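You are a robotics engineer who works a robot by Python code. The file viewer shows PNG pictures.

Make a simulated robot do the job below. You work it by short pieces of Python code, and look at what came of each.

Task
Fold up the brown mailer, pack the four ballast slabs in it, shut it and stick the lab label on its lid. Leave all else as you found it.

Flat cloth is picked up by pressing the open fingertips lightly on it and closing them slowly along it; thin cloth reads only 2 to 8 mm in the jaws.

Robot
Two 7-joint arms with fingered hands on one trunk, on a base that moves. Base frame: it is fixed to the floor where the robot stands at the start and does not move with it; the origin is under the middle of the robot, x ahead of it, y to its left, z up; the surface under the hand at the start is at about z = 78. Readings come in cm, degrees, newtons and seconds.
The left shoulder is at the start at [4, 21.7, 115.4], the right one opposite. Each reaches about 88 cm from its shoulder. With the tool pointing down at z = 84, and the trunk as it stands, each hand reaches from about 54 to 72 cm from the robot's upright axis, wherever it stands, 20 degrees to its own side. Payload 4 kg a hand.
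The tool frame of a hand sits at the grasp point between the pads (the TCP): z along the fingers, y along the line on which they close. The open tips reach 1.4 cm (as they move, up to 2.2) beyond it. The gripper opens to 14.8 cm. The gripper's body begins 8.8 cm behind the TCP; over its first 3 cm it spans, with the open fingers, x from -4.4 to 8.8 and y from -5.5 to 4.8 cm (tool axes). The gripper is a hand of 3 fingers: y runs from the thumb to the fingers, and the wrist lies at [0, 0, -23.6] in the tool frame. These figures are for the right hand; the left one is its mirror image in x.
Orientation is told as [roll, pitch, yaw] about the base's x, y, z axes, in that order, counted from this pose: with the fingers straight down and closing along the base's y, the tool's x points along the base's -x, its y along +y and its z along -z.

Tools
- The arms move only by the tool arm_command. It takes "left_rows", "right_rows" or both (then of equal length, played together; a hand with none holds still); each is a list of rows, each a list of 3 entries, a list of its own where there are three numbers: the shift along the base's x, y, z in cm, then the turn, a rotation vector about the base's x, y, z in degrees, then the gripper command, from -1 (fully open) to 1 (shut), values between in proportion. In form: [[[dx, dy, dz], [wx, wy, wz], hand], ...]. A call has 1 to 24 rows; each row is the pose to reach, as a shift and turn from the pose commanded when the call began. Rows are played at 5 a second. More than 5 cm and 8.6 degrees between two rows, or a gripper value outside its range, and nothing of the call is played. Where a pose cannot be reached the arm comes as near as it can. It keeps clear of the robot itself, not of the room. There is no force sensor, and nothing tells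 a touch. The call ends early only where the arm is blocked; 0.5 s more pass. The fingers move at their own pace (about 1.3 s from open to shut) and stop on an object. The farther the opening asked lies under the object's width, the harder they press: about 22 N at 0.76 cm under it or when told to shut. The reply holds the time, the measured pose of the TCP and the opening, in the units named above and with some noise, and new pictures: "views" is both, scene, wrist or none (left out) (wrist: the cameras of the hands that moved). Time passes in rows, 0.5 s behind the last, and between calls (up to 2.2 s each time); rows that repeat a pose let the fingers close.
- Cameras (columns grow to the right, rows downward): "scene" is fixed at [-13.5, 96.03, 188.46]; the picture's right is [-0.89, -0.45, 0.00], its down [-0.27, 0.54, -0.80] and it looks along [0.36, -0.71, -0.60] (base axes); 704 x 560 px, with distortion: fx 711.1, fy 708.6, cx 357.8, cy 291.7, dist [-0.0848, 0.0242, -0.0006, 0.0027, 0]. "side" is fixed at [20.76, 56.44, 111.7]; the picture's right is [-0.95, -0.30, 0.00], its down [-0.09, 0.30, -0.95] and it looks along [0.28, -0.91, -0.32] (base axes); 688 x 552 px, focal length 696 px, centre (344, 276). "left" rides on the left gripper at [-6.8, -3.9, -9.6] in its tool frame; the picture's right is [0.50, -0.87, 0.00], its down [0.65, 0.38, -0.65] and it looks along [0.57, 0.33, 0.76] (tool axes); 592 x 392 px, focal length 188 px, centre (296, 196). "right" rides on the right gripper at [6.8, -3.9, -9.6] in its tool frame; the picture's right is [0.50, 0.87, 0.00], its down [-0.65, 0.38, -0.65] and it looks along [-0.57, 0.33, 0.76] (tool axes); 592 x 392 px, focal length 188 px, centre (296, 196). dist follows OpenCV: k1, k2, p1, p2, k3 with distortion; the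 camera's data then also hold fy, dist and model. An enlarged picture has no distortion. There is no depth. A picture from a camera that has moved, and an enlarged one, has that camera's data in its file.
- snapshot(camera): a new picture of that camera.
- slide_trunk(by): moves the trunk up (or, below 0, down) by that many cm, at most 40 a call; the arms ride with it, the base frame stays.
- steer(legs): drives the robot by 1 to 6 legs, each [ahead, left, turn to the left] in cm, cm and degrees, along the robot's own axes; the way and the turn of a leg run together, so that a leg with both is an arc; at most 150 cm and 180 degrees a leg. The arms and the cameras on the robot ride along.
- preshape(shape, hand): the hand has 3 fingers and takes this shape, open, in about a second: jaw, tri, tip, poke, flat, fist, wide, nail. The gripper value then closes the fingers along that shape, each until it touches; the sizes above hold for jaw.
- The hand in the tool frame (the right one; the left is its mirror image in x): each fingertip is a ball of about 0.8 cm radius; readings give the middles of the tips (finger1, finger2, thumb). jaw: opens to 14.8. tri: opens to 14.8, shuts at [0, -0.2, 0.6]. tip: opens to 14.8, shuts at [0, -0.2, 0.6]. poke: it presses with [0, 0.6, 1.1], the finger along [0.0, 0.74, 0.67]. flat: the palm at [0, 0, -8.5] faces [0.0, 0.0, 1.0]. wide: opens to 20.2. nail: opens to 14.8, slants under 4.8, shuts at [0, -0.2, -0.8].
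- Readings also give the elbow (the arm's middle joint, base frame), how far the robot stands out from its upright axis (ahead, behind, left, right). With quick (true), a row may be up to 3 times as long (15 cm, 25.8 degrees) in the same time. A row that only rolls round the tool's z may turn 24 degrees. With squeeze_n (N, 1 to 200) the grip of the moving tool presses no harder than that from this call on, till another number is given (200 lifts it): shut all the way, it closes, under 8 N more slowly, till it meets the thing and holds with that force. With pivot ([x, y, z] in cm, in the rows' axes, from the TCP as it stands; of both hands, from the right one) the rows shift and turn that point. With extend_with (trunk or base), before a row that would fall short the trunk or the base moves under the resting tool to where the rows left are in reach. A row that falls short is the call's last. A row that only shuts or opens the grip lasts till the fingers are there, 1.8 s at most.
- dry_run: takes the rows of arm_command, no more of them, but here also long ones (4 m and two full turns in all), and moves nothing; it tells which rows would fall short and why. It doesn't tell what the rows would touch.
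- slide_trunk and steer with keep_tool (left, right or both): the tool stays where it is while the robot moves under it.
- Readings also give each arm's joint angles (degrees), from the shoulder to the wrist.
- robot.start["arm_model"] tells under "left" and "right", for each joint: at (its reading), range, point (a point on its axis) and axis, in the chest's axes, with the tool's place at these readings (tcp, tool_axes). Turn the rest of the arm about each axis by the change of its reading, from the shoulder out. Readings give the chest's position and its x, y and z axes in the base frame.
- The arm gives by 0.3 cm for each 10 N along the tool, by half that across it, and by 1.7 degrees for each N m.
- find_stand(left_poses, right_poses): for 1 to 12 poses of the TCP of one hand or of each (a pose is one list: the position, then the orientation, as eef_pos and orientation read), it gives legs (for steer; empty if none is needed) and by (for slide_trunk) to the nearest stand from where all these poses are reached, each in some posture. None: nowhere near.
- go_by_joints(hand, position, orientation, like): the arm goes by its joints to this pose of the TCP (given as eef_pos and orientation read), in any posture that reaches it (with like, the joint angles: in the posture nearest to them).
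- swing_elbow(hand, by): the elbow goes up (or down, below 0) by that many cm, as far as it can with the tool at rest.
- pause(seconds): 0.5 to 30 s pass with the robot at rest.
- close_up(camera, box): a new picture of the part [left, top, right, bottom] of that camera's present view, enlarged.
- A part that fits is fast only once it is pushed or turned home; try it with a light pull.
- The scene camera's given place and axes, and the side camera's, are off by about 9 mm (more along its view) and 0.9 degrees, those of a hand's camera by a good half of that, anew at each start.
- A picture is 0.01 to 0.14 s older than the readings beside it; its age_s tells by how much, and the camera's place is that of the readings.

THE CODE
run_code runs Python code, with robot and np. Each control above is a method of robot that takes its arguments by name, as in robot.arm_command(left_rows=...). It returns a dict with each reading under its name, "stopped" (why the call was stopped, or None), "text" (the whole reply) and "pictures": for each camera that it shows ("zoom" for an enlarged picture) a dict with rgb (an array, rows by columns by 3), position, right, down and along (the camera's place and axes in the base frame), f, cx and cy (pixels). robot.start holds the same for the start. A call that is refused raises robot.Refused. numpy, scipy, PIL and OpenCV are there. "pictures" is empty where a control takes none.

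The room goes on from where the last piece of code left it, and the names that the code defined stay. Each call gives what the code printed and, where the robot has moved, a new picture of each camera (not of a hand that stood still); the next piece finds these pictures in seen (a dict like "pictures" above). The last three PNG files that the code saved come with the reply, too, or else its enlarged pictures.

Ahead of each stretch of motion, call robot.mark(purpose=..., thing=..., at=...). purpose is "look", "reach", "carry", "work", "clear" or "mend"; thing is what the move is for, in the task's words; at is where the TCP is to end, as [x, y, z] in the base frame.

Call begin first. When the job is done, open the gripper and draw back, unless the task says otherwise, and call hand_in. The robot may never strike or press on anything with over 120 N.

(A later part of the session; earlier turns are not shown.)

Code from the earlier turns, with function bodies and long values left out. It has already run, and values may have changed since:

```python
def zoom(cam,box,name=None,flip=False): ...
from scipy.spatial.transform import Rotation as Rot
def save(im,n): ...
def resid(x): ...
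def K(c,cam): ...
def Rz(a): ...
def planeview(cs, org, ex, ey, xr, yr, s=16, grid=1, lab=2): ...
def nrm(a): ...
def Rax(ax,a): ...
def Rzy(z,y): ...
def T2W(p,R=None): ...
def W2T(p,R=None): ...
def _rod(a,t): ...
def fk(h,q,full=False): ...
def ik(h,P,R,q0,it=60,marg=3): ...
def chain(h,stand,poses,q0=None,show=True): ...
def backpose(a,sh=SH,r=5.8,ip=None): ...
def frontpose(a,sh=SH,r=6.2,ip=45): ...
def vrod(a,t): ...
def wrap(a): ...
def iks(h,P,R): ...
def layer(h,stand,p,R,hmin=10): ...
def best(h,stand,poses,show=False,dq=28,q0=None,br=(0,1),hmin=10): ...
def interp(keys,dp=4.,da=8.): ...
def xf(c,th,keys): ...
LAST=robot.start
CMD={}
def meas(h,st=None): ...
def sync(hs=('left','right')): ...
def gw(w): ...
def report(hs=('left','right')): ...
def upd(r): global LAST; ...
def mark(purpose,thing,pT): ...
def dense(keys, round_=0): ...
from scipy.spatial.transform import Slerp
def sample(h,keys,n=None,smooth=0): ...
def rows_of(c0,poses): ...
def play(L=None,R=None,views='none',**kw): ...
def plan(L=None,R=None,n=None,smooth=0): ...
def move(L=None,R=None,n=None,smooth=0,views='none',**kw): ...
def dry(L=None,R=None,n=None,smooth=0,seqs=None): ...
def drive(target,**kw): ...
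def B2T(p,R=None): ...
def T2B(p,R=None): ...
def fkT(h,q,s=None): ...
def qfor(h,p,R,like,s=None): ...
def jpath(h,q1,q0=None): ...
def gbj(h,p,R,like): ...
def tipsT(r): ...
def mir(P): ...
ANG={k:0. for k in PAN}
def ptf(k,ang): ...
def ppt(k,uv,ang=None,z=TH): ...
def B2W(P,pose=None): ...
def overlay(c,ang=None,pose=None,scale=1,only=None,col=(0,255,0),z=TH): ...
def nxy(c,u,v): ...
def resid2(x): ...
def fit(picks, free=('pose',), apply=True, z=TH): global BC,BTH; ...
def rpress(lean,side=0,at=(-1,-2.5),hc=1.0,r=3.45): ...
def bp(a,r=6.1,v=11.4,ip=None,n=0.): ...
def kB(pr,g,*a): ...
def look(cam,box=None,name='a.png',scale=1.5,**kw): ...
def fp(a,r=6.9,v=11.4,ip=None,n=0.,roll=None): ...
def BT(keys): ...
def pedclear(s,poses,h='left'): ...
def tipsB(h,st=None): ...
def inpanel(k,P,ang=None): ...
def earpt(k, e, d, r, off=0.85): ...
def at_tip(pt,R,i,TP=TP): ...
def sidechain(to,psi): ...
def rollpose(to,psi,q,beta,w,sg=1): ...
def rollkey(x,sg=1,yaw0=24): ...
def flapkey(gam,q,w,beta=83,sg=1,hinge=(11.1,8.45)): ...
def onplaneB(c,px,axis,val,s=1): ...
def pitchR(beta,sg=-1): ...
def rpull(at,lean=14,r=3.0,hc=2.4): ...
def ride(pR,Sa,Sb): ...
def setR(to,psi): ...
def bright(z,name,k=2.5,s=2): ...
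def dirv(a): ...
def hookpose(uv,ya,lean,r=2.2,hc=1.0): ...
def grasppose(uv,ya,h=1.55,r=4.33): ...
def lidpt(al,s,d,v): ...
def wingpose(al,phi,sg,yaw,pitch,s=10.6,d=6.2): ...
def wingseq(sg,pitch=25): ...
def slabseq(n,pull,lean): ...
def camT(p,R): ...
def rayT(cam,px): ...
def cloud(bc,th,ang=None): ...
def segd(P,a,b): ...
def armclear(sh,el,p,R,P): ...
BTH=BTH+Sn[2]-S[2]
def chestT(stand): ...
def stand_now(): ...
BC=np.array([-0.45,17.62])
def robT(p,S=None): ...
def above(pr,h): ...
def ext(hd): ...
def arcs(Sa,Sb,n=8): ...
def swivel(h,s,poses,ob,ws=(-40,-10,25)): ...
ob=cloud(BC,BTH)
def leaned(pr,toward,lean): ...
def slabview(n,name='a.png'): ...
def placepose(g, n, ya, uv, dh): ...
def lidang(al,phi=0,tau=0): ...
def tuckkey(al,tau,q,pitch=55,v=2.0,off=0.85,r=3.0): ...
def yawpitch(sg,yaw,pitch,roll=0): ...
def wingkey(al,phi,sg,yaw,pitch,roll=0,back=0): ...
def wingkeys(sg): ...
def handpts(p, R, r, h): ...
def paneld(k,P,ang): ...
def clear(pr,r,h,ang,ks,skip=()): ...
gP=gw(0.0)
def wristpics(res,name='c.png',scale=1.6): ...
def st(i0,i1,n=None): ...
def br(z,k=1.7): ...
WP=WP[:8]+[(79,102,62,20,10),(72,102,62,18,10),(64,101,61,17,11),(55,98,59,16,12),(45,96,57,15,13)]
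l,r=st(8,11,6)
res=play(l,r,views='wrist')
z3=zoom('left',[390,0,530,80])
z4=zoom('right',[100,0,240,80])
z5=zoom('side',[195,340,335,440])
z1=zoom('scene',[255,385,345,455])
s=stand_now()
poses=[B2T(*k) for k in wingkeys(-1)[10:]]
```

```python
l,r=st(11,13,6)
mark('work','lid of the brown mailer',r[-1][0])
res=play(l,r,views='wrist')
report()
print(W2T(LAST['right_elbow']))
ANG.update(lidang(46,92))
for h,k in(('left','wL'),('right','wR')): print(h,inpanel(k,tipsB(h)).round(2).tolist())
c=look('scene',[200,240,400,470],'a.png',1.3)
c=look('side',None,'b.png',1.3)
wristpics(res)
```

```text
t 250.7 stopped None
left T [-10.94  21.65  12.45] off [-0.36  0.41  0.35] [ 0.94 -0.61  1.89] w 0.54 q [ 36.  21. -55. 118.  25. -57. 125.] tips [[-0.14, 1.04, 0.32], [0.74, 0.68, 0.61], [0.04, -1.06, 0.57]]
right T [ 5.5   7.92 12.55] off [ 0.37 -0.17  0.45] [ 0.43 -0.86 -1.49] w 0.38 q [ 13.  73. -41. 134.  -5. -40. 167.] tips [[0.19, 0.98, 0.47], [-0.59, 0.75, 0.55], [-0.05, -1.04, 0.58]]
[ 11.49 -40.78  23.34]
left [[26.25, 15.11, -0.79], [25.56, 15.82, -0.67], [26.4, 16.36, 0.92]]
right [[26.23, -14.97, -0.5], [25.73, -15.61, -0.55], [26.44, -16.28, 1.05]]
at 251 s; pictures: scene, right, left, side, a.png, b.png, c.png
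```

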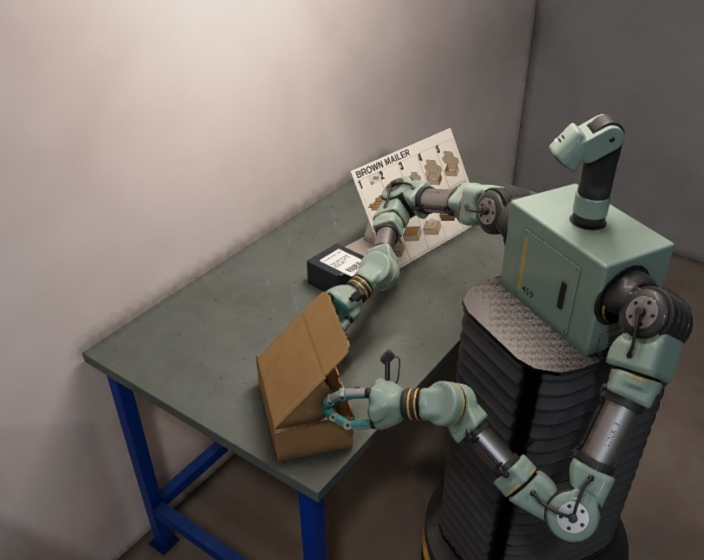

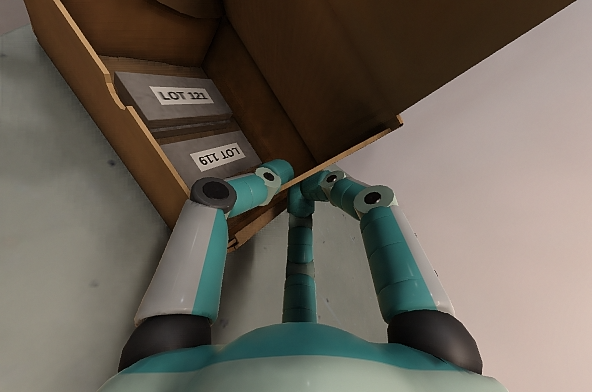

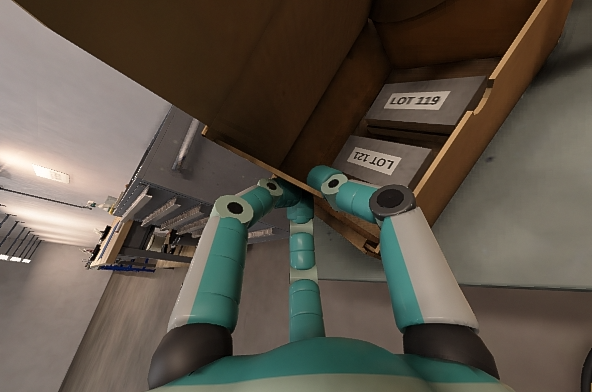

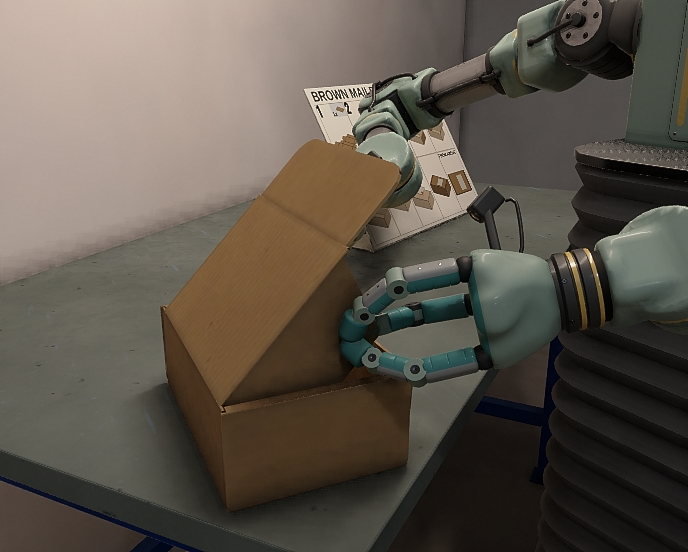

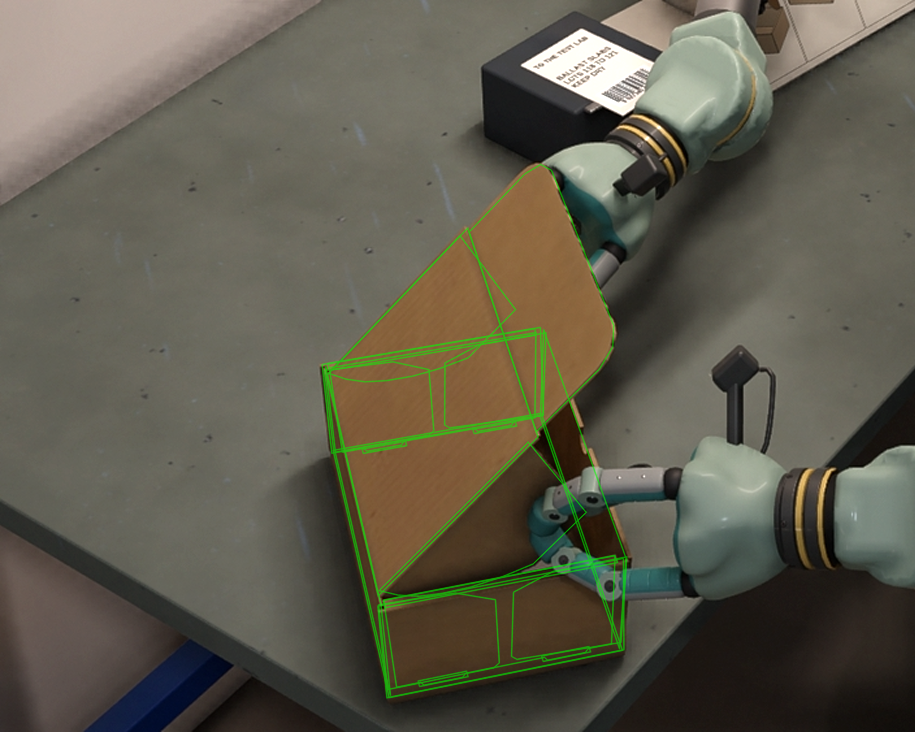

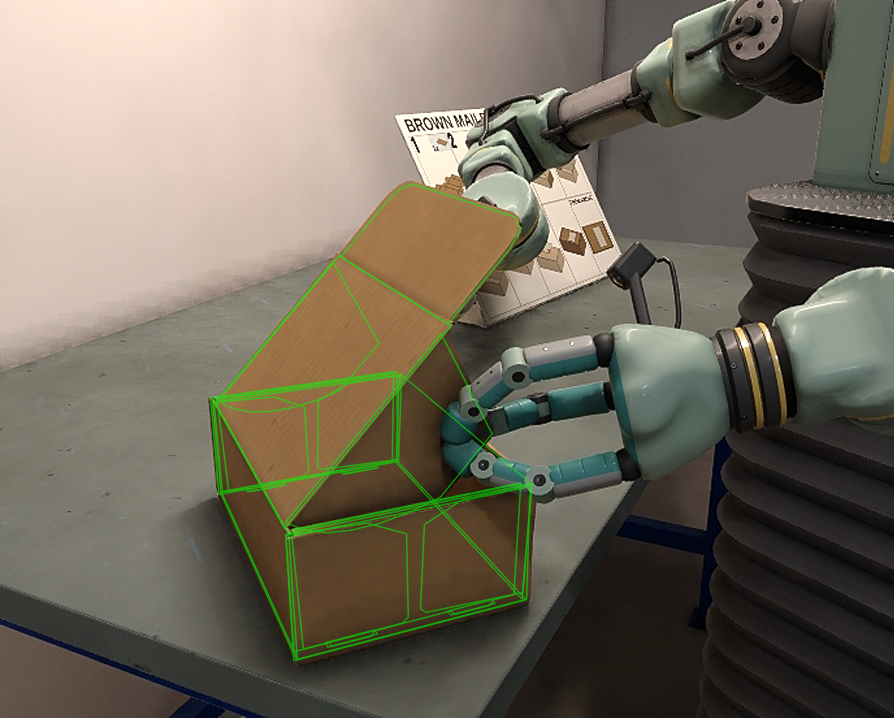

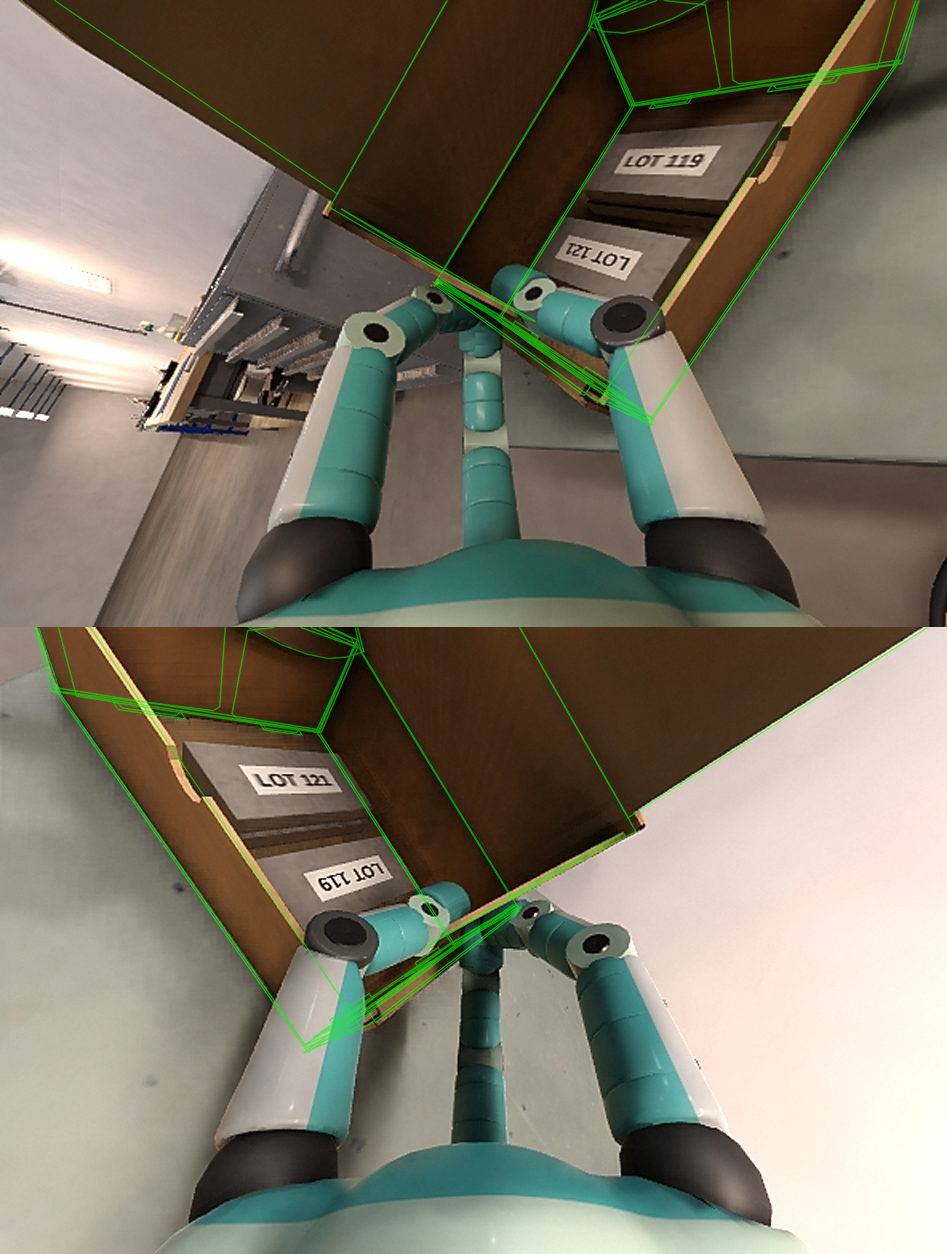

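```python
AL=46.0
A46=lidang(AL,91,0)
pL,RL=meas('left'); RB=B2T(np.zeros(3),np.eye(3))[1]
def toB(pr): return T2B(pr[0]),RB.T@pr[1]
pLb,RLb=toB((pL,RL)); print(pLb)
def slerp(Ra,Rb,f): return Slerp([0,1],Rot.from_matrix([Ra,Rb]))(f).as_matrix()
tk0=tuckkey(AL,0,6.2,off=1.7,v=3); tdir=np.array([-np.cos(np.radians(AL)),0,np.sin(np.radians(AL))])
pre_t=(tk0[0]+3.2*tdir+[-0.5,0.5,0],tk0[1])
print(tk0[0],pre_t[0])
g26=gw(2.8); g44=gw(4.4)
KL=[kB((pLb+[-0.1,0.1,0.1],RLb),g26),kB((pLb+[-4,0.8,0.8],RLb),g26),kB((np.array([-12.5,11,18.]),slerp(RLb,tk0[1],0.3)),g44),kB((np.array([-13.0,6.5,24.3]),slerp(RLb,tk0[1],0.75)),g44),kB(pre_t,g44),kB(tk0,g44)]
l,_=plan(KL,None,smooth=0.7)
def wof(g): return (1-g)*7.4
for p,R,g in l:
    pb=toB((p,R)); print(pb[0].round(1),'%.1f'%wof(g),clear(pb,(max(wof(g),0.5)+1.6)/2,'left',A46,['tuck','lid','wL','F','sL','oL']))
for t in (0,15,30,45,64):
    k=tuckkey(AL,t,6.2,v=3); print(t,k[0].round(1),clear(k,3,'left',lidang(AL,91,t),['tuck','lid','F'],skip=(0,6)))
dry(seqs=(l,None))
```

```text
[-3.56 10.78 12.45]
[-7.28  3.   24.57] [-10.     3.5   26.87]
[-3.7 10.6 12.3] 1.4 {'tuck': '2.5@9', 'lid': '2.2@8', 'wL': '-0.8@6', 'F': '2.7@15', 'sL': '1.3@1', 'oL': '1.4@1'}
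[-5.5 11.2 12.9] 2.8 {'tuck': '3.1@8', 'lid': '2.9@8', 'wL': '-0.3@6', 'F': '3.1@13', 'sL': '1.8@0', 'oL': '1.9@0'}
[-8.2 11.5 14. ] 3.0 {'tuck': '4.1@8', 'lid': '4.4@7', 'wL': '2.0@0', 'F': '3.4@0', 'sL': '3.0@0', 'oL': '3.1@0'}
[-9.9 11.3 15.5] 3.6 {'tuck': '3.7@8', 'lid': '5.1@6', 'wL': '3.7@0', 'F': '4.9@0', 'sL': '4.8@0', 'oL': '4.7@0'}
[-11.5  11.1  17.1] 4.1 {'tuck': '3.5@8', 'lid': '6.4@6', 'wL': '5.6@0', 'F': '6.8@0', 'sL': '6.8@0', 'oL': '6.7@0'}
[-12.5  10.6  18.5] 4.4 {'tuck': '3.2@8', 'lid': '7.4@6', 'wL': '7.0@0', 'F': '8.6@0', 'sL': '8.6@0', 'oL': '8.6@0'}
[-12.7   9.6  19.9] 4.4 {'tuck': '2.7@7', 'lid': '7.9@6', 'wL': '7.7@0', 'F': '10.1@0', 'sL': '10.1@0', 'oL': '10.1@0'}
[-12.8   8.6  21.3] 4.4 {'tuck': '2.5@6', 'lid': '8.1@0', 'wL': '8.4@0', 'F': '11.7@0', 'sL': '11.7@0', 'oL': '11.7@0'}
[-12.9   7.6  22.7] 4.4 {'tuck': '2.3@6', 'lid': '8.5@0', 'wL': '9.1@0', 'F': '13.1@12', 'sL': '13.4@0', 'oL': '13.4@0'}
[-12.8   6.6  24. ] 4.4 {'tuck': '2.3@6', 'lid': '9.0@0', 'wL': '9.8@0', 'F': '14.2@12', 'sL': '15.0@0', 'oL': '15.0@0'}
[-12.    5.5  25.2] 4.4 {'tuck': '1.7@0', 'lid': '9.1@0', 'wL': '10.0@0', 'F': '14.9@12', 'sL': '16.2@12', 'oL': '16.3@12'}
[-10.8   4.3  26.1] 4.4 {'tuck': '1.3@0', 'lid': '9.0@0', 'wL': '10.3@0', 'F': '15.5@12', 'sL': '17.0@12', 'oL': '17.2@12'}
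[-8.9  3.3 25.9] 4.4 {'tuck': '0.8@0', 'lid': '7.7@0', 'wL': '9.5@0', 'F': '14.8@12', 'sL': '16.6@12', 'oL': '16.9@12'}
[-7.3  3.  24.6] 4.4 {'tuck': '0.9@0', 'lid': '5.7@0', 'wL': '8.0@0', 'F': '13.3@12', 'sL': '15.4@12', 'oL': '15.7@12'}
0 [-7.9  3.  24. ] {'tuck': '0.5@1', 'lid': '6.5@1', 'F': '9.0@0'}
15 [-9.1  3.  22.9] {'tuck': '0.7@1', 'lid': '6.4@1', 'F': '9.0@0'}
30 [-10.    3.   21.5] {'tuck': '0.9@1', 'lid': '6.2@1', 'F': '9.0@0'}
45 [-10.5   3.   19.9] {'tuck': '1.0@1', 'lid': '5.9@1', 'F': '9.0@0'}
64 [-10.5   3.   17.9] {'tuck': '1.1@1', 'lid': '5.6@1', 'F': '7.8@12'}
14 rows; every row is in reach
left fingertips at the last pose, as now bent (base frame): [[37.9, 0.0, 102.7], [37.2, 0.6, 102.3], [36.6, -0.9, 101.3]]
at 251 s; pictures: scene, side
```

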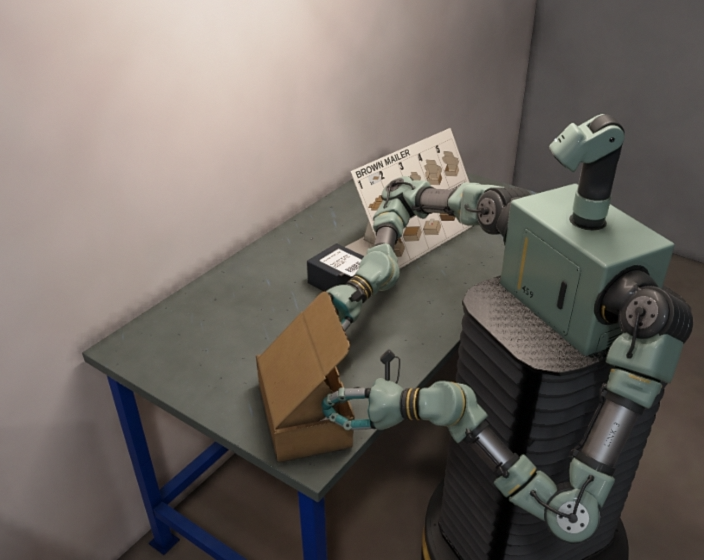

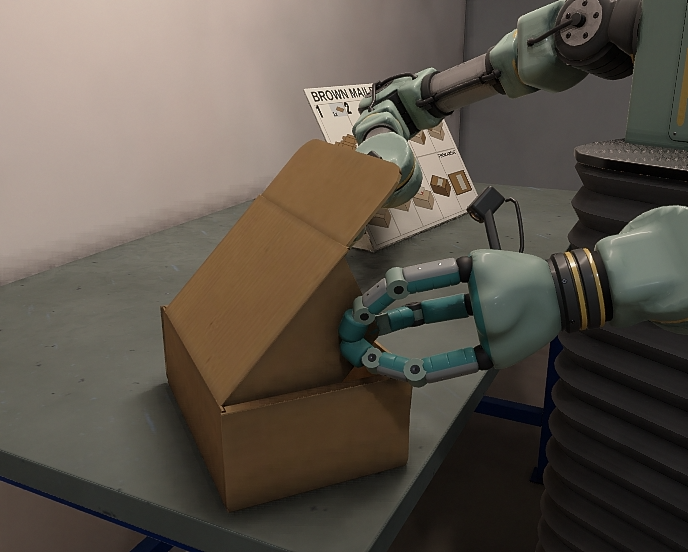

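```python
relL=wingkey(45,90.5,1,56,15,13); relR=wingkey(45,90.5,-1,56,15,13)
mark('clear','left lid wing of the brown mailer',B2T(*relL)[0])
l,r=plan([kB(relL,gP)],[kB(relR,gP)],n=1)
l=l+[(l[-1][0],l[-1][1],g26)]
play(l,r)
KL=[kB((relL[0]+[-4,0.8,0.9],relL[1]),g26),kB((np.array([-12.5,11,18.]),slerp(RLb,tk0[1],0.3)),g44),kB((np.array([-13.0,6.5,24.3]),slerp(RLb,tk0[1],0.75)),g44),kB((pre_t[0]+[0.2,0,0.3],pre_t[1]),g44),kB(tk0,g44)]
mark('reach','tuck flap of the brown mailer',B2T(*tk0)[0])
res=move(KL,None,smooth=0.7,views='wrist')
report()
ANG.update(lidang(46,90))
c=look('scene',[200,240,400,470],'a.png',1.3)
c=look('side',None,'b.png',1.3)
wristpics(res)
```

```text
t 255.6 stopped None
left T [-7.38 13.65 24.67] off [-0.02 -0.15  0.1 ] [0.13 0.15 0.26] w 4.43 q [  90.   -5.  -74.  103.  107. -135.  137.] tips [[-2.64, 1.51, 0.59], [2.48, 1.52, 0.63], [0.1, -3.02, 0.57]]
right T [ 5.58  7.68 12.49] off [-0.08  0.08  0.42] [ 0.2  -0.18 -0.41] w 0.37 q [ 11.  73. -39. 132.  -6. -35. 166.] tips [[0.34, 0.87, 0.43], [-0.62, 0.54, 0.56], [-0.05, -1.04, 0.58]]
at 256 s; pictures: scene, left, side, a.png, b.png, c.png
```

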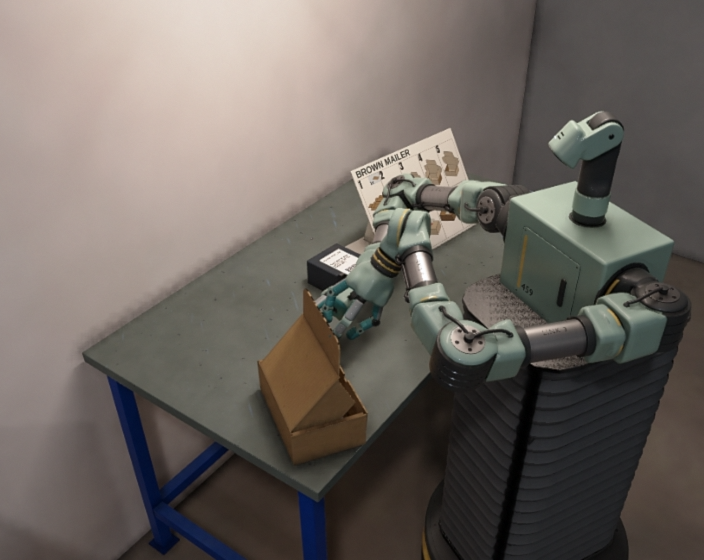

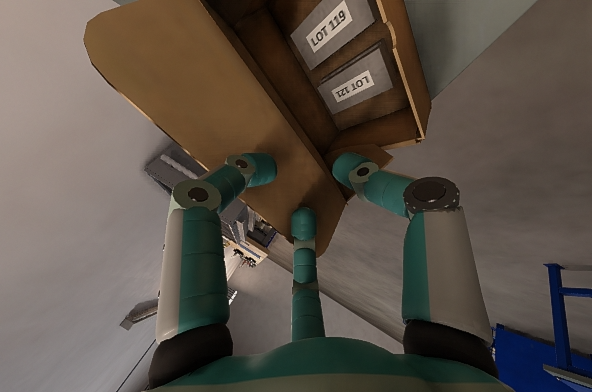

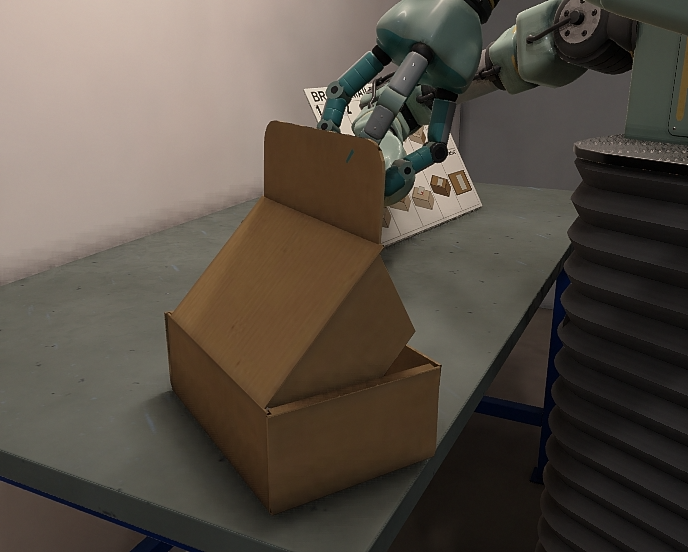

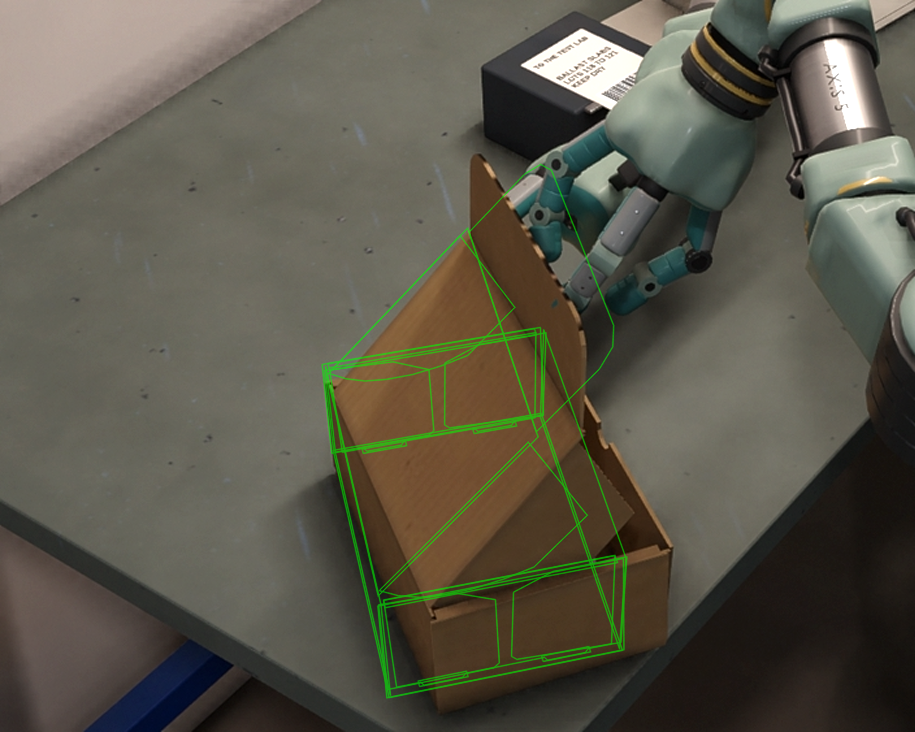

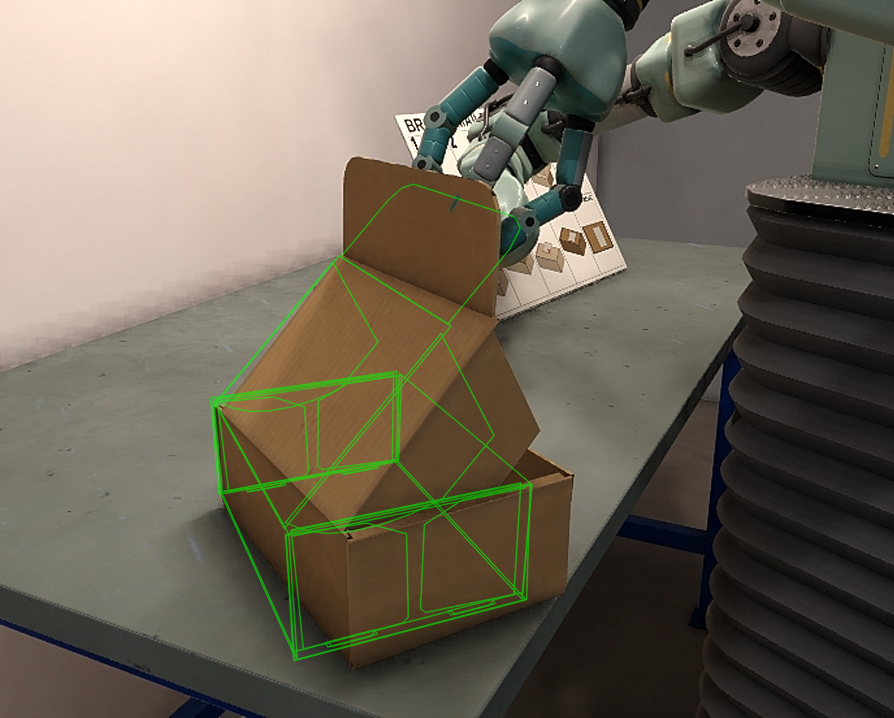

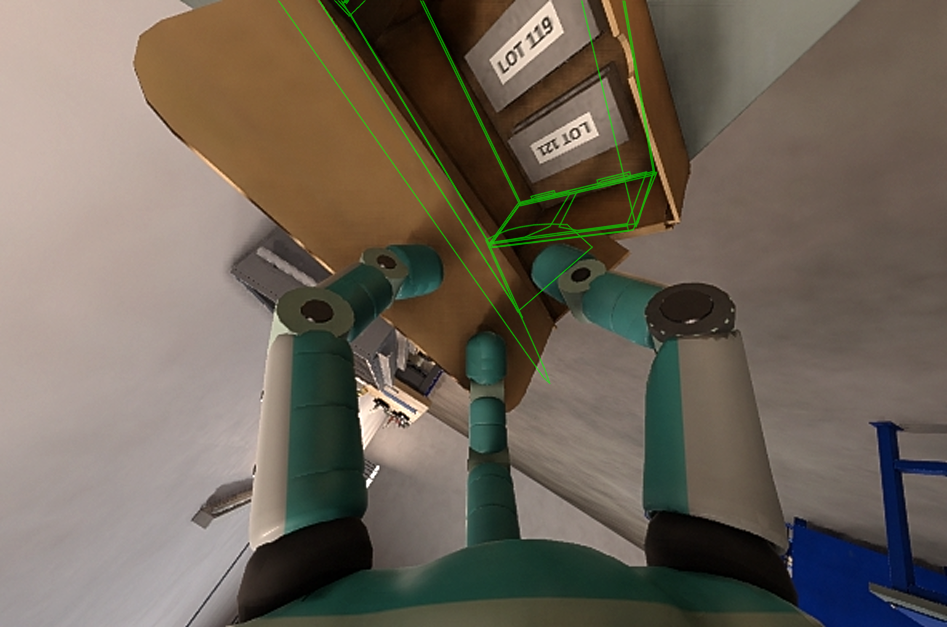

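```python
c1=look('side',[140,100,480,530],None); c2=look('scene',[235,275,395,475],None)
print(c1['rgb'].shape,c2['rgb'].shape)
save(br(c1['rgb'],1.5),'a.png'); save(br(c2['rgb'],1.5),'b.png')
```

```text
(552, 688, 3) (563, 704, 3)
at 256 s; pictures: a.png, b.png
```

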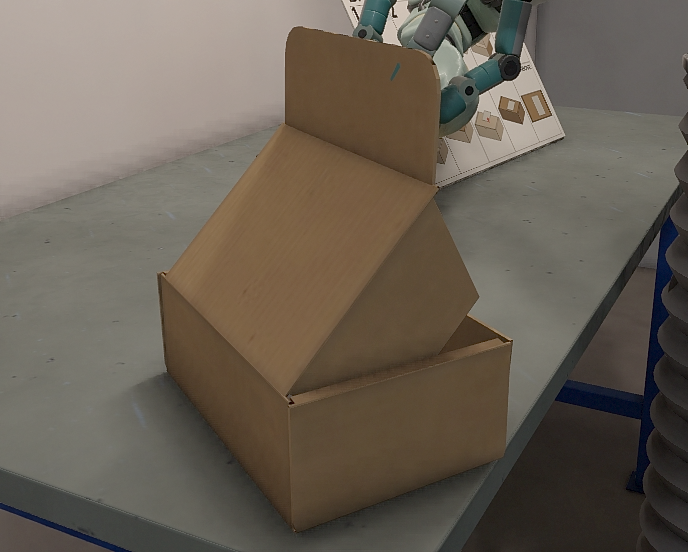

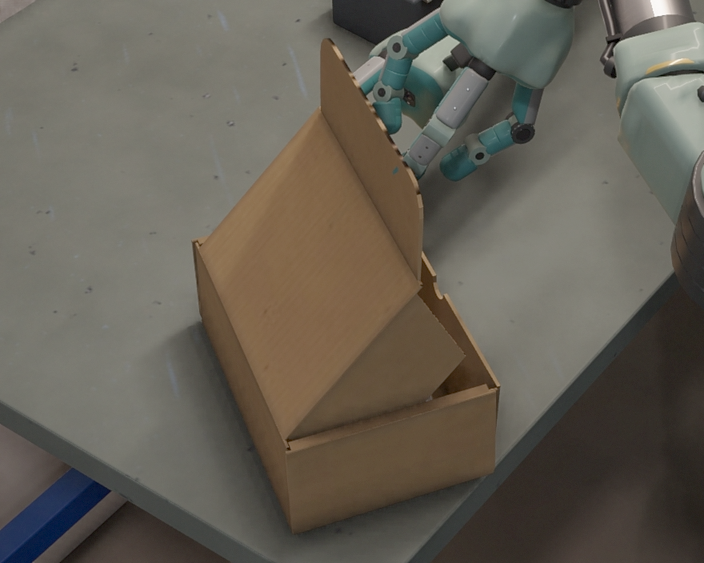

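```python
OLD=(BC.copy(),BTH)
ANG.update(lidang(46,90,-40))
picks=[(c1,1,'base',(7.75,11.85),(294,531),0),(c1,1,'base',(-7.75,11.85),(504,457),0),(c1,1,'base',(7.75,-11.85),(166,370),0),
(c1,1,'lid',(30.9,10.67),(436,188),0),(c1,1,'lid',(30.9,-10.67),(284,124),0),(c1,1,'wL',(27.63,18.06),(479,297),0),(c1,1,'oL',(7.78,20.17),(289,405),0),(c1,1,'oL',(-7.78,20.17),(510,344),0),
(c1,1,'tuck',(38,-9.6),(292,30),0),(c1,1,'tuck',(38,9.6),(433,59),0),
(c2,1,'base',(7.75,11.85),(294,532),0),(c2,1,'base',(-7.75,11.85),(493,473),0),(c2,1,'lid',(30.9,10.67),(420,284),0),(c2,1,'lid',(30.9,-10.67),(318,110),0),(c2,1,'wL',(27.63,18.06),(465,357),0),(c2,1,'oL',(7.78,20.17),(287,452),0),(c2,1,'oL',(-7.78,20.17),(497,390),0),(c2,1,'tuck',(38,-9.6),(324,42),0)]
fit(picks,free=('pose','lid','tuck','wL'))
print(180-ANG['lid']-ANG['B'], 'corners',B2T([-7.75,11.85,0]),B2T([7.75,11.85,0]))
save(overlay(c1,scale=1.3),'a.png'); save(overlay(c2,scale=1.3),'b.png')
c3=look('left',None,'c.png',1.8); 
print(inpanel('tuck',tipsB('left')).round(2)); print(inpanel('wR',tipsB('right')).round(2))
print(clear(T2B(*meas('left')),3,'left',ANG,['tuck','lid']))
```

```text
pose [-2.1  16.98 57.09] {'lid': np.float64(43.9), 'tuck': np.float64(-39.6), 'wL': np.float64(87.7)} res [0.13 0.02 0.19 0.08 0.15 0.05 0.08 0.1  0.25 0.33 0.14 0.12 0.13 0.21 0.02 0.01 0.09 0.28]
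46.388077100777494 corners [-16.26  16.91   0.  ] [-7.84 29.93  0.  ]
[[36.77 -0.18  1.49]
 [36.72  4.9   0.86]
 [34.44  2.99  5.03]]
[[ 26.39 -15.17  -1.17]
 [ 25.77 -15.99  -1.13]
 [ 26.37 -16.36   0.39]]
{'tuck': '-0.1@0', 'lid': '5.1@0'}
at 256 s; pictures: a.png, b.png, c.png
```

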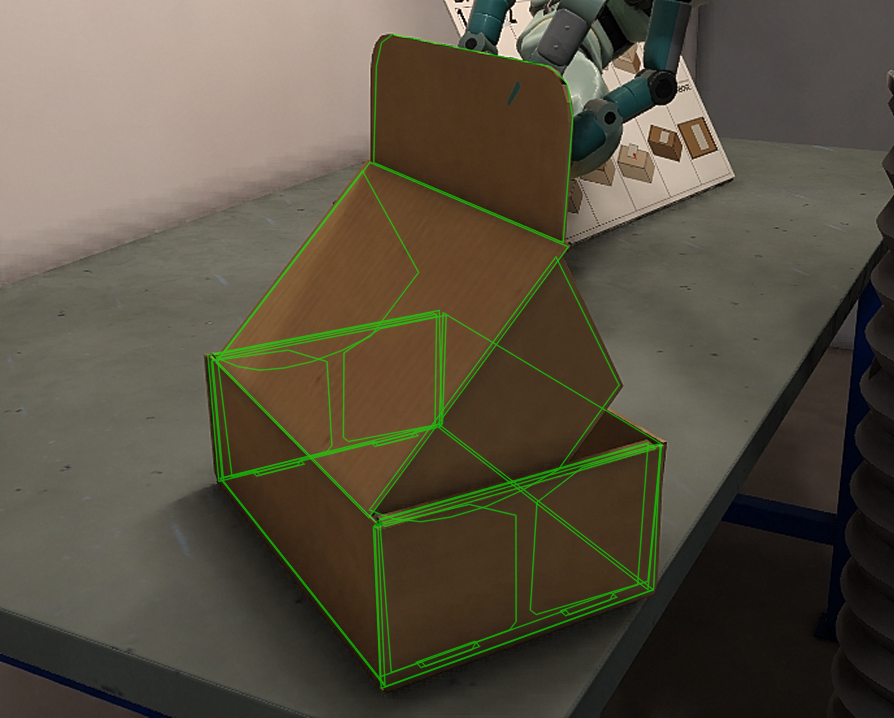

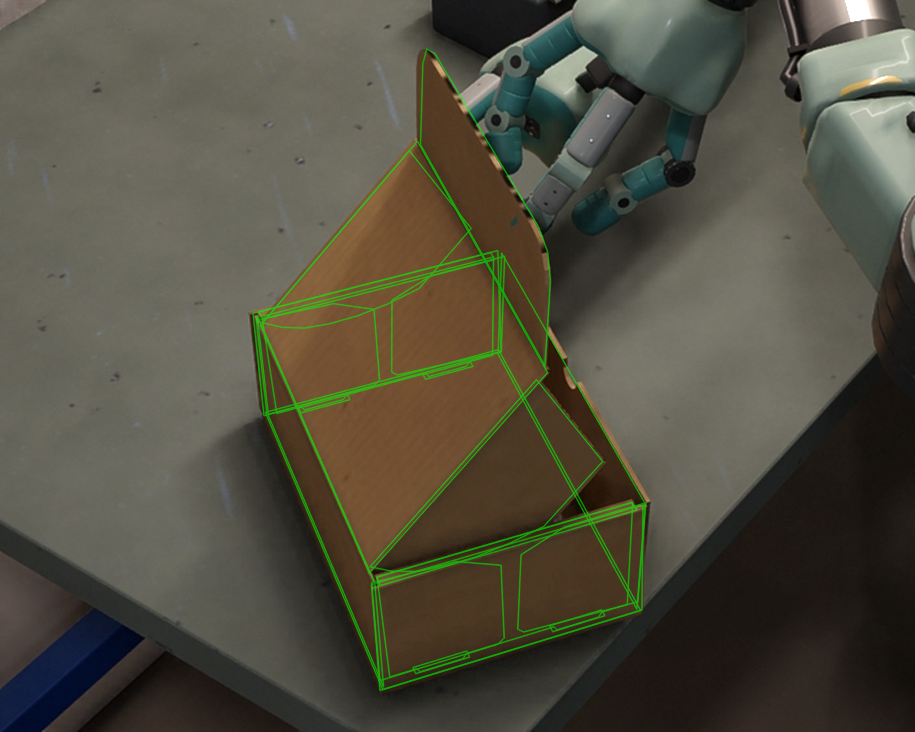

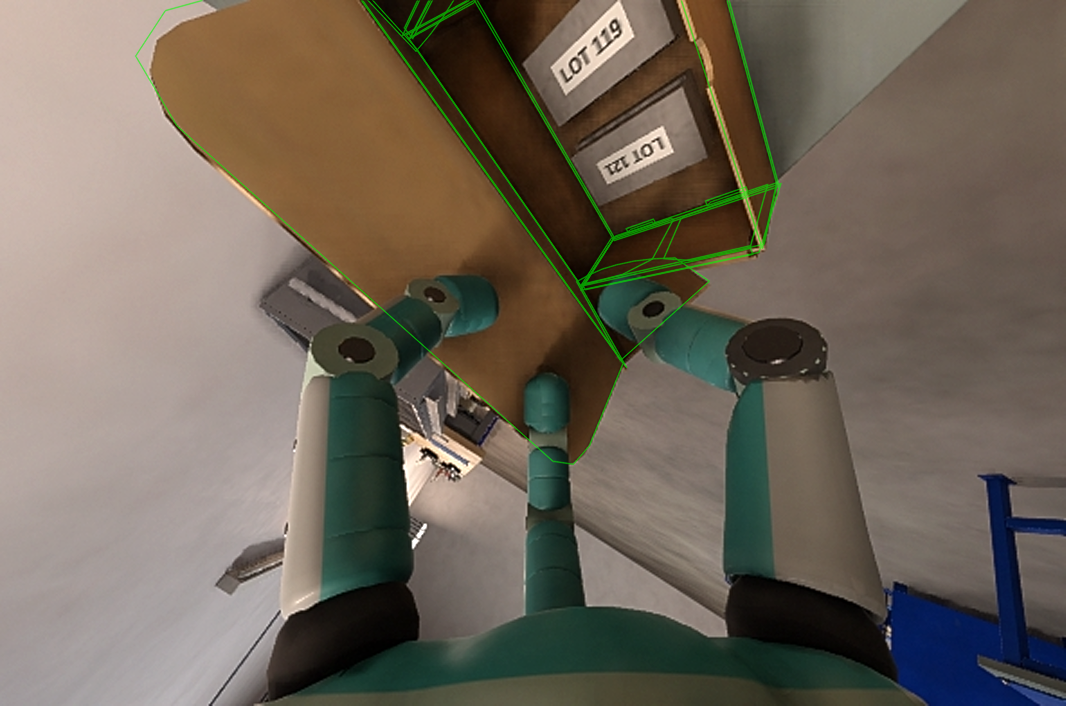

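```python
pLb,RLb=T2B(*CMD['left']); print(pLb)
Rt=tuckkey(46,0,6.2)[1]
k1=(np.array([pLb[0]-2.9,1.8,pLb[2]+2.7]),Rt)
mark('mend','tuck flap of the brown mailer',B2T(*k1)[0])
res=move([kB(k1,g44)],None,n=4,views='wrist')
report()
ANG['tuck']=0
c1=look('side',[140,100,480,530],'a.png',1.3); c2=look('scene',[235,275,395,475],'b.png',1.3)
wristpics(res)
```

```text
[-5.53  2.69 24.57]
t 257.0 stopped None
left T [-8.15 10.88 27.13] off [ 0.03 -0.   -0.14] [-0.02 -0.22  0.02] w 4.48 q [ 100.   -8.  -79.  102.  116. -134.  150.] tips [[-2.64, 1.51, 0.59], [2.56, 1.53, 0.56], [0.1, -3.02, 0.57]]
right T [ 5.63  7.77 12.31] off [-0.04  0.17  0.24] [ 0.06 -0.16 -0.43] w 0.37 q [ 10.  73. -39. 132.  -7. -35. 166.] tips [[0.31, 0.67, 0.41], [-0.62, 0.54, 0.56], [-0.05, -1.04, 0.58]]
at 257 s; pictures: scene, left, side, a.png, b.png, c.png
```

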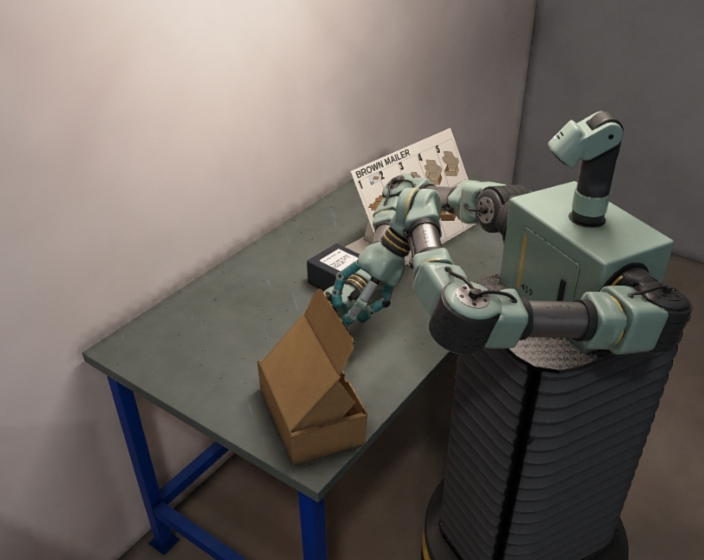

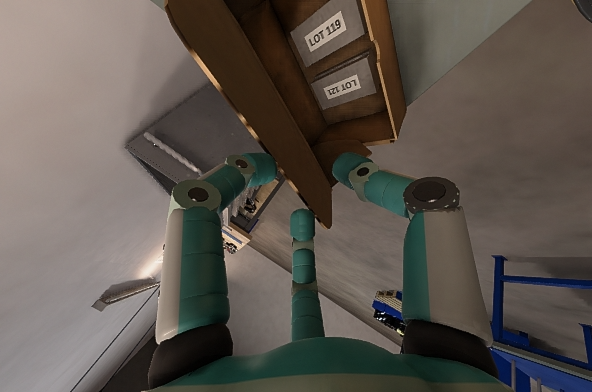

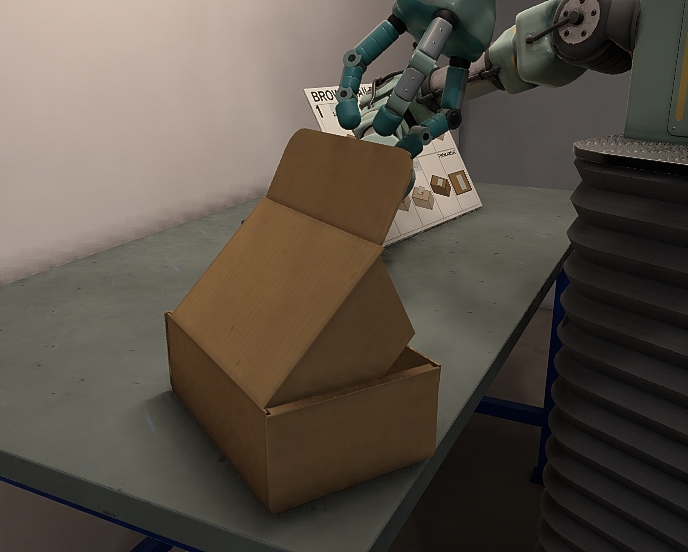

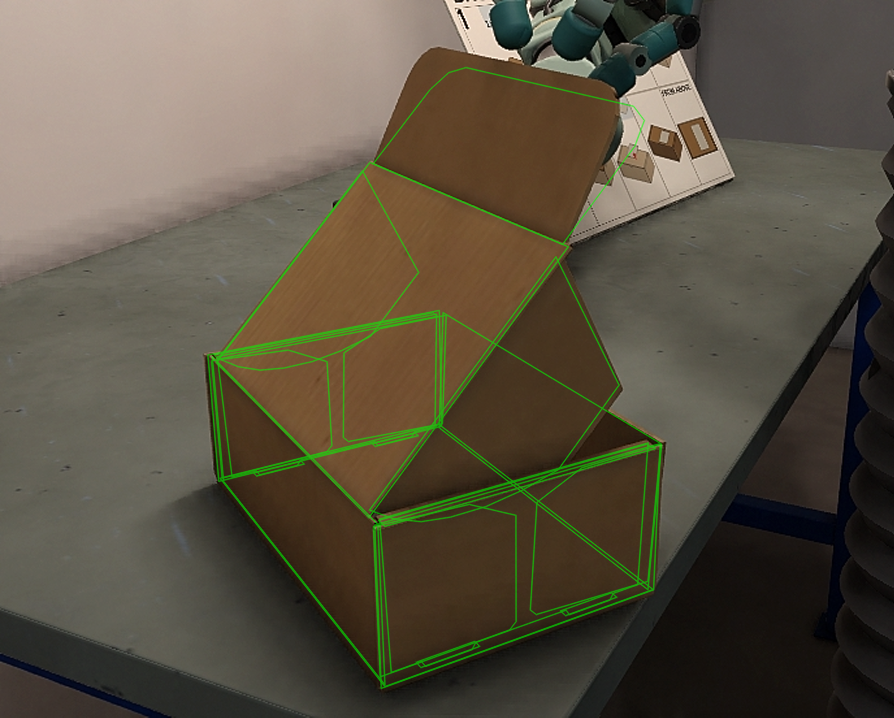

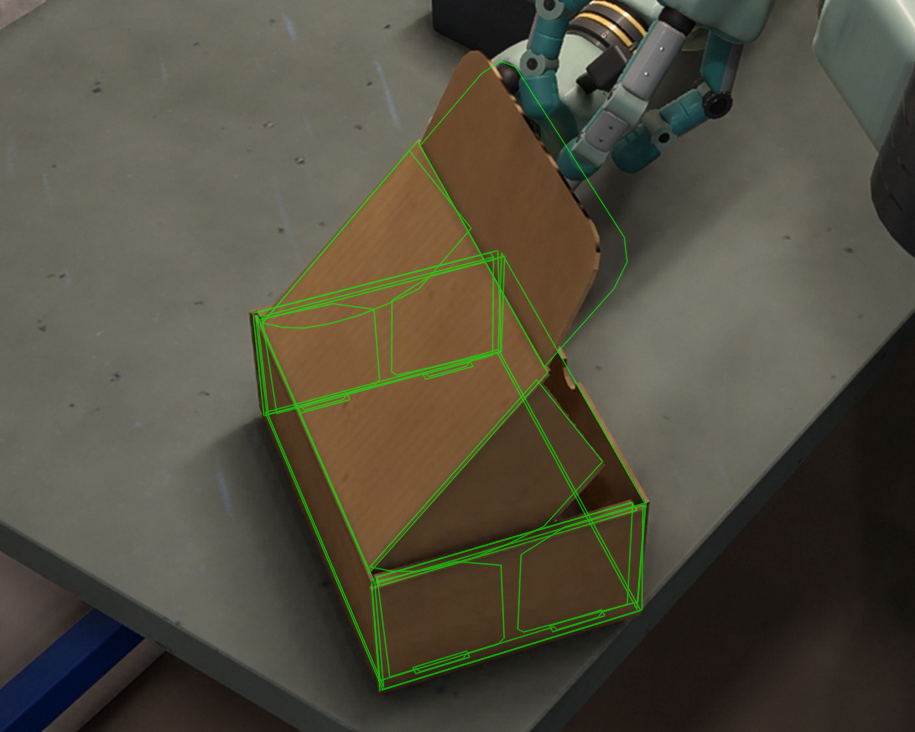

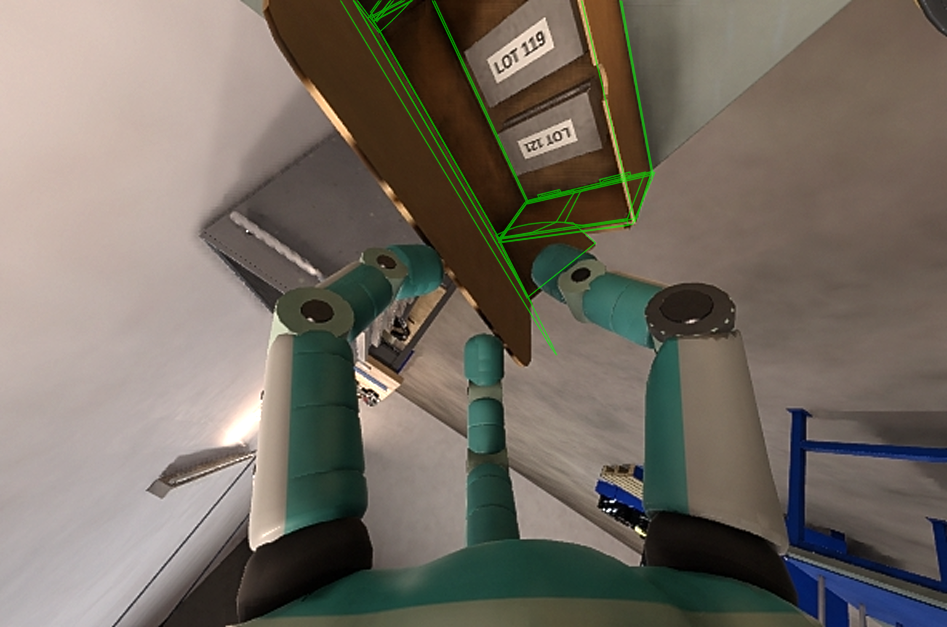

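```python
ANG['tuck']=-15
fit([(c1,1.3,'tuck',(38.6,-8.2),(443,47),0),(c1,1.3,'tuck',(38,9.6),(616,93),0),(c2,1.3,'tuck',(38.6,-8.2),(476,51),0),(c2,1.3,'tuck',(38,9.6),(599,248),0)],free=('tuck',))
t0=ANG['tuck']; VL=1.5
ka=tuckkey(46.3,t0,7.9,off=1.9,v=VL); kb_=tuckkey(46.3,t0,6.3,off=1.3,v=VL)
fold=[tuckkey(a,t,6.2,v=VL,off=o) for a,t,o in((46,0,.8),(46,15,.7),(45.5,30,.6),(45,47,.6),(44,64,.6))]
KL=[kB(ka,g44),kB(kb_,g44)]
l,_=plan(KL,None,n=5,smooth=0.3)
for p,R,g in l:
    pb=T2B(p,R); print(pb[0].round(1),clear(pb,3,'left',ANG,['tuck','lid']))
dry(KL+[kB(k,g44) for k in fold])
```

```text
pose [-2.1  16.98 57.09] {'tuck': np.float64(-15.6)} res [0.35 0.17 0.47 0.25]
[-7.9  1.7 27.2] {'tuck': '0.7@0', 'lid': '8.3@0'}
[-7.   1.6 26.9] {'tuck': '0.6@0', 'lid': '7.7@0'}
[-6.4  1.5 26.4] {'tuck': '0.7@0', 'lid': '6.9@12'}
[-6.   1.5 25.7] {'tuck': '0.6@0', 'lid': '6.2@12'}
[-5.9  1.5 25.1] {'tuck': '0.5@0', 'lid': '5.7@0'}
5 rows; every row is in reach
left fingertips at the last pose, as now bent (base frame): [[37.4, -5.8, 95.2], [33.6, -2.2, 95.3], [33.0, -6.8, 92.7]]
at 257 s; pictures: scene, side
```

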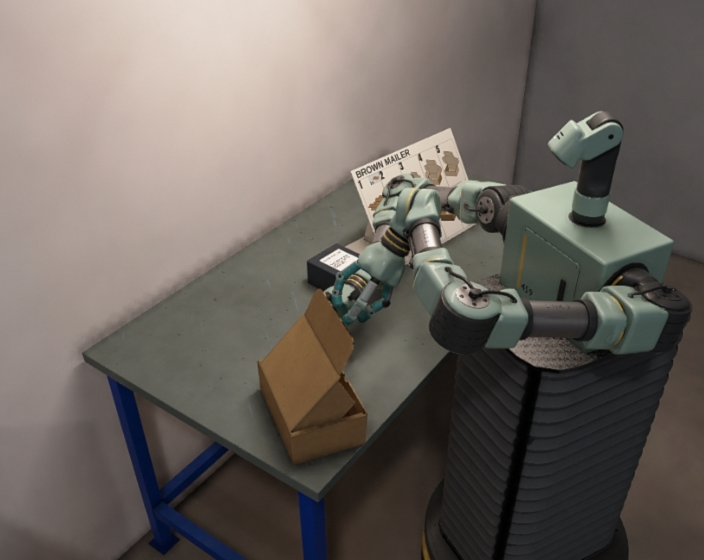

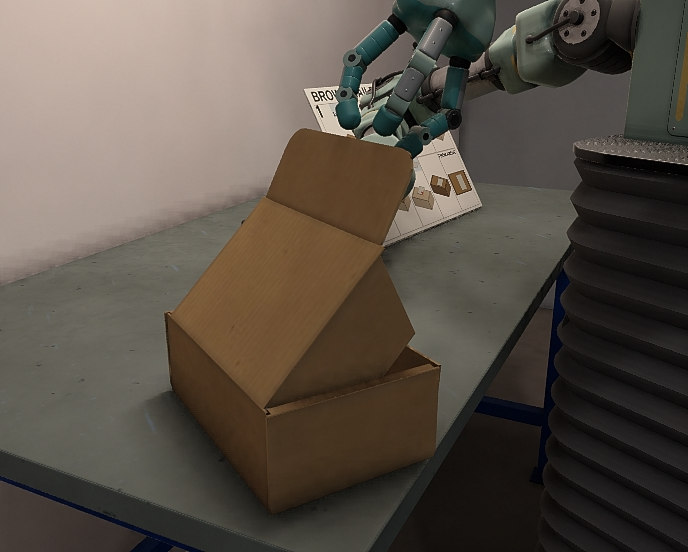

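```python
pr=T2B(*meas('right'))
for a,t in((46,45),(45,55),(44,64),(42,64),(44,75)): print(a,t,clear(pr,1.0,'right',lidang(a,91,t),['tuck']))
ka=tuckkey(46.3,t0,8.4,off=2.3,v=VL); kb_=tuckkey(46.3,t0,6.3,off=1.4,v=VL)
mark('work','tuck flap of the brown mailer',B2T(*fold[2])[0])
res=move([kB(k,g44) for k in [ka,kb_]+fold[:3]],None,n=9,smooth=0.2,views='wrist')
report()
ANG.update(lidang(45.5,90,30))
print(inpanel('tuck',tipsB('left')).round(2))
c1=look('side',[140,100,480,530],'a.png',1.3); c2=look('scene',[235,275,395,475],'b.png',1.3)
wristpics(res)
```

```text
46 45 {'tuck': '2.5@18'}
45 55 {'tuck': '2.6@3'}
44 64 {'tuck': '2.4@3'}
42 64 {'tuck': '2.0@17'}
44 75 {'tuck': '1.5@16'}
t 259.3 stopped None
left T [-8.63  9.26 21.06] off [ 0.25 -0.01 -0.05] [ 0.37 -0.36  0.12] w 4.3 q [  95.   -9.  -86.  107.  110. -131.  155.] tips [[-2.55, 1.61, 0.73], [2.52, 1.64, 0.61], [0.1, -3.02, 0.57]]
right T [ 5.56  7.55 11.96] off [-0.1  -0.04 -0.11] [-0.19 -0.17 -0.55] w 0.37 q [ 10.  73. -39. 132.  -7. -35. 166.] tips [[0.26, 0.58, 0.37], [-0.66, 0.4, 0.53], [-0.05, -1.04, 0.58]]
[[36.8  -1.26 -0.61]
 [36.88  3.81 -0.7 ]
 [39.84  1.38  2.89]]
at 259 s; pictures: scene, right, left, side, a.png, b.png, c.png
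```

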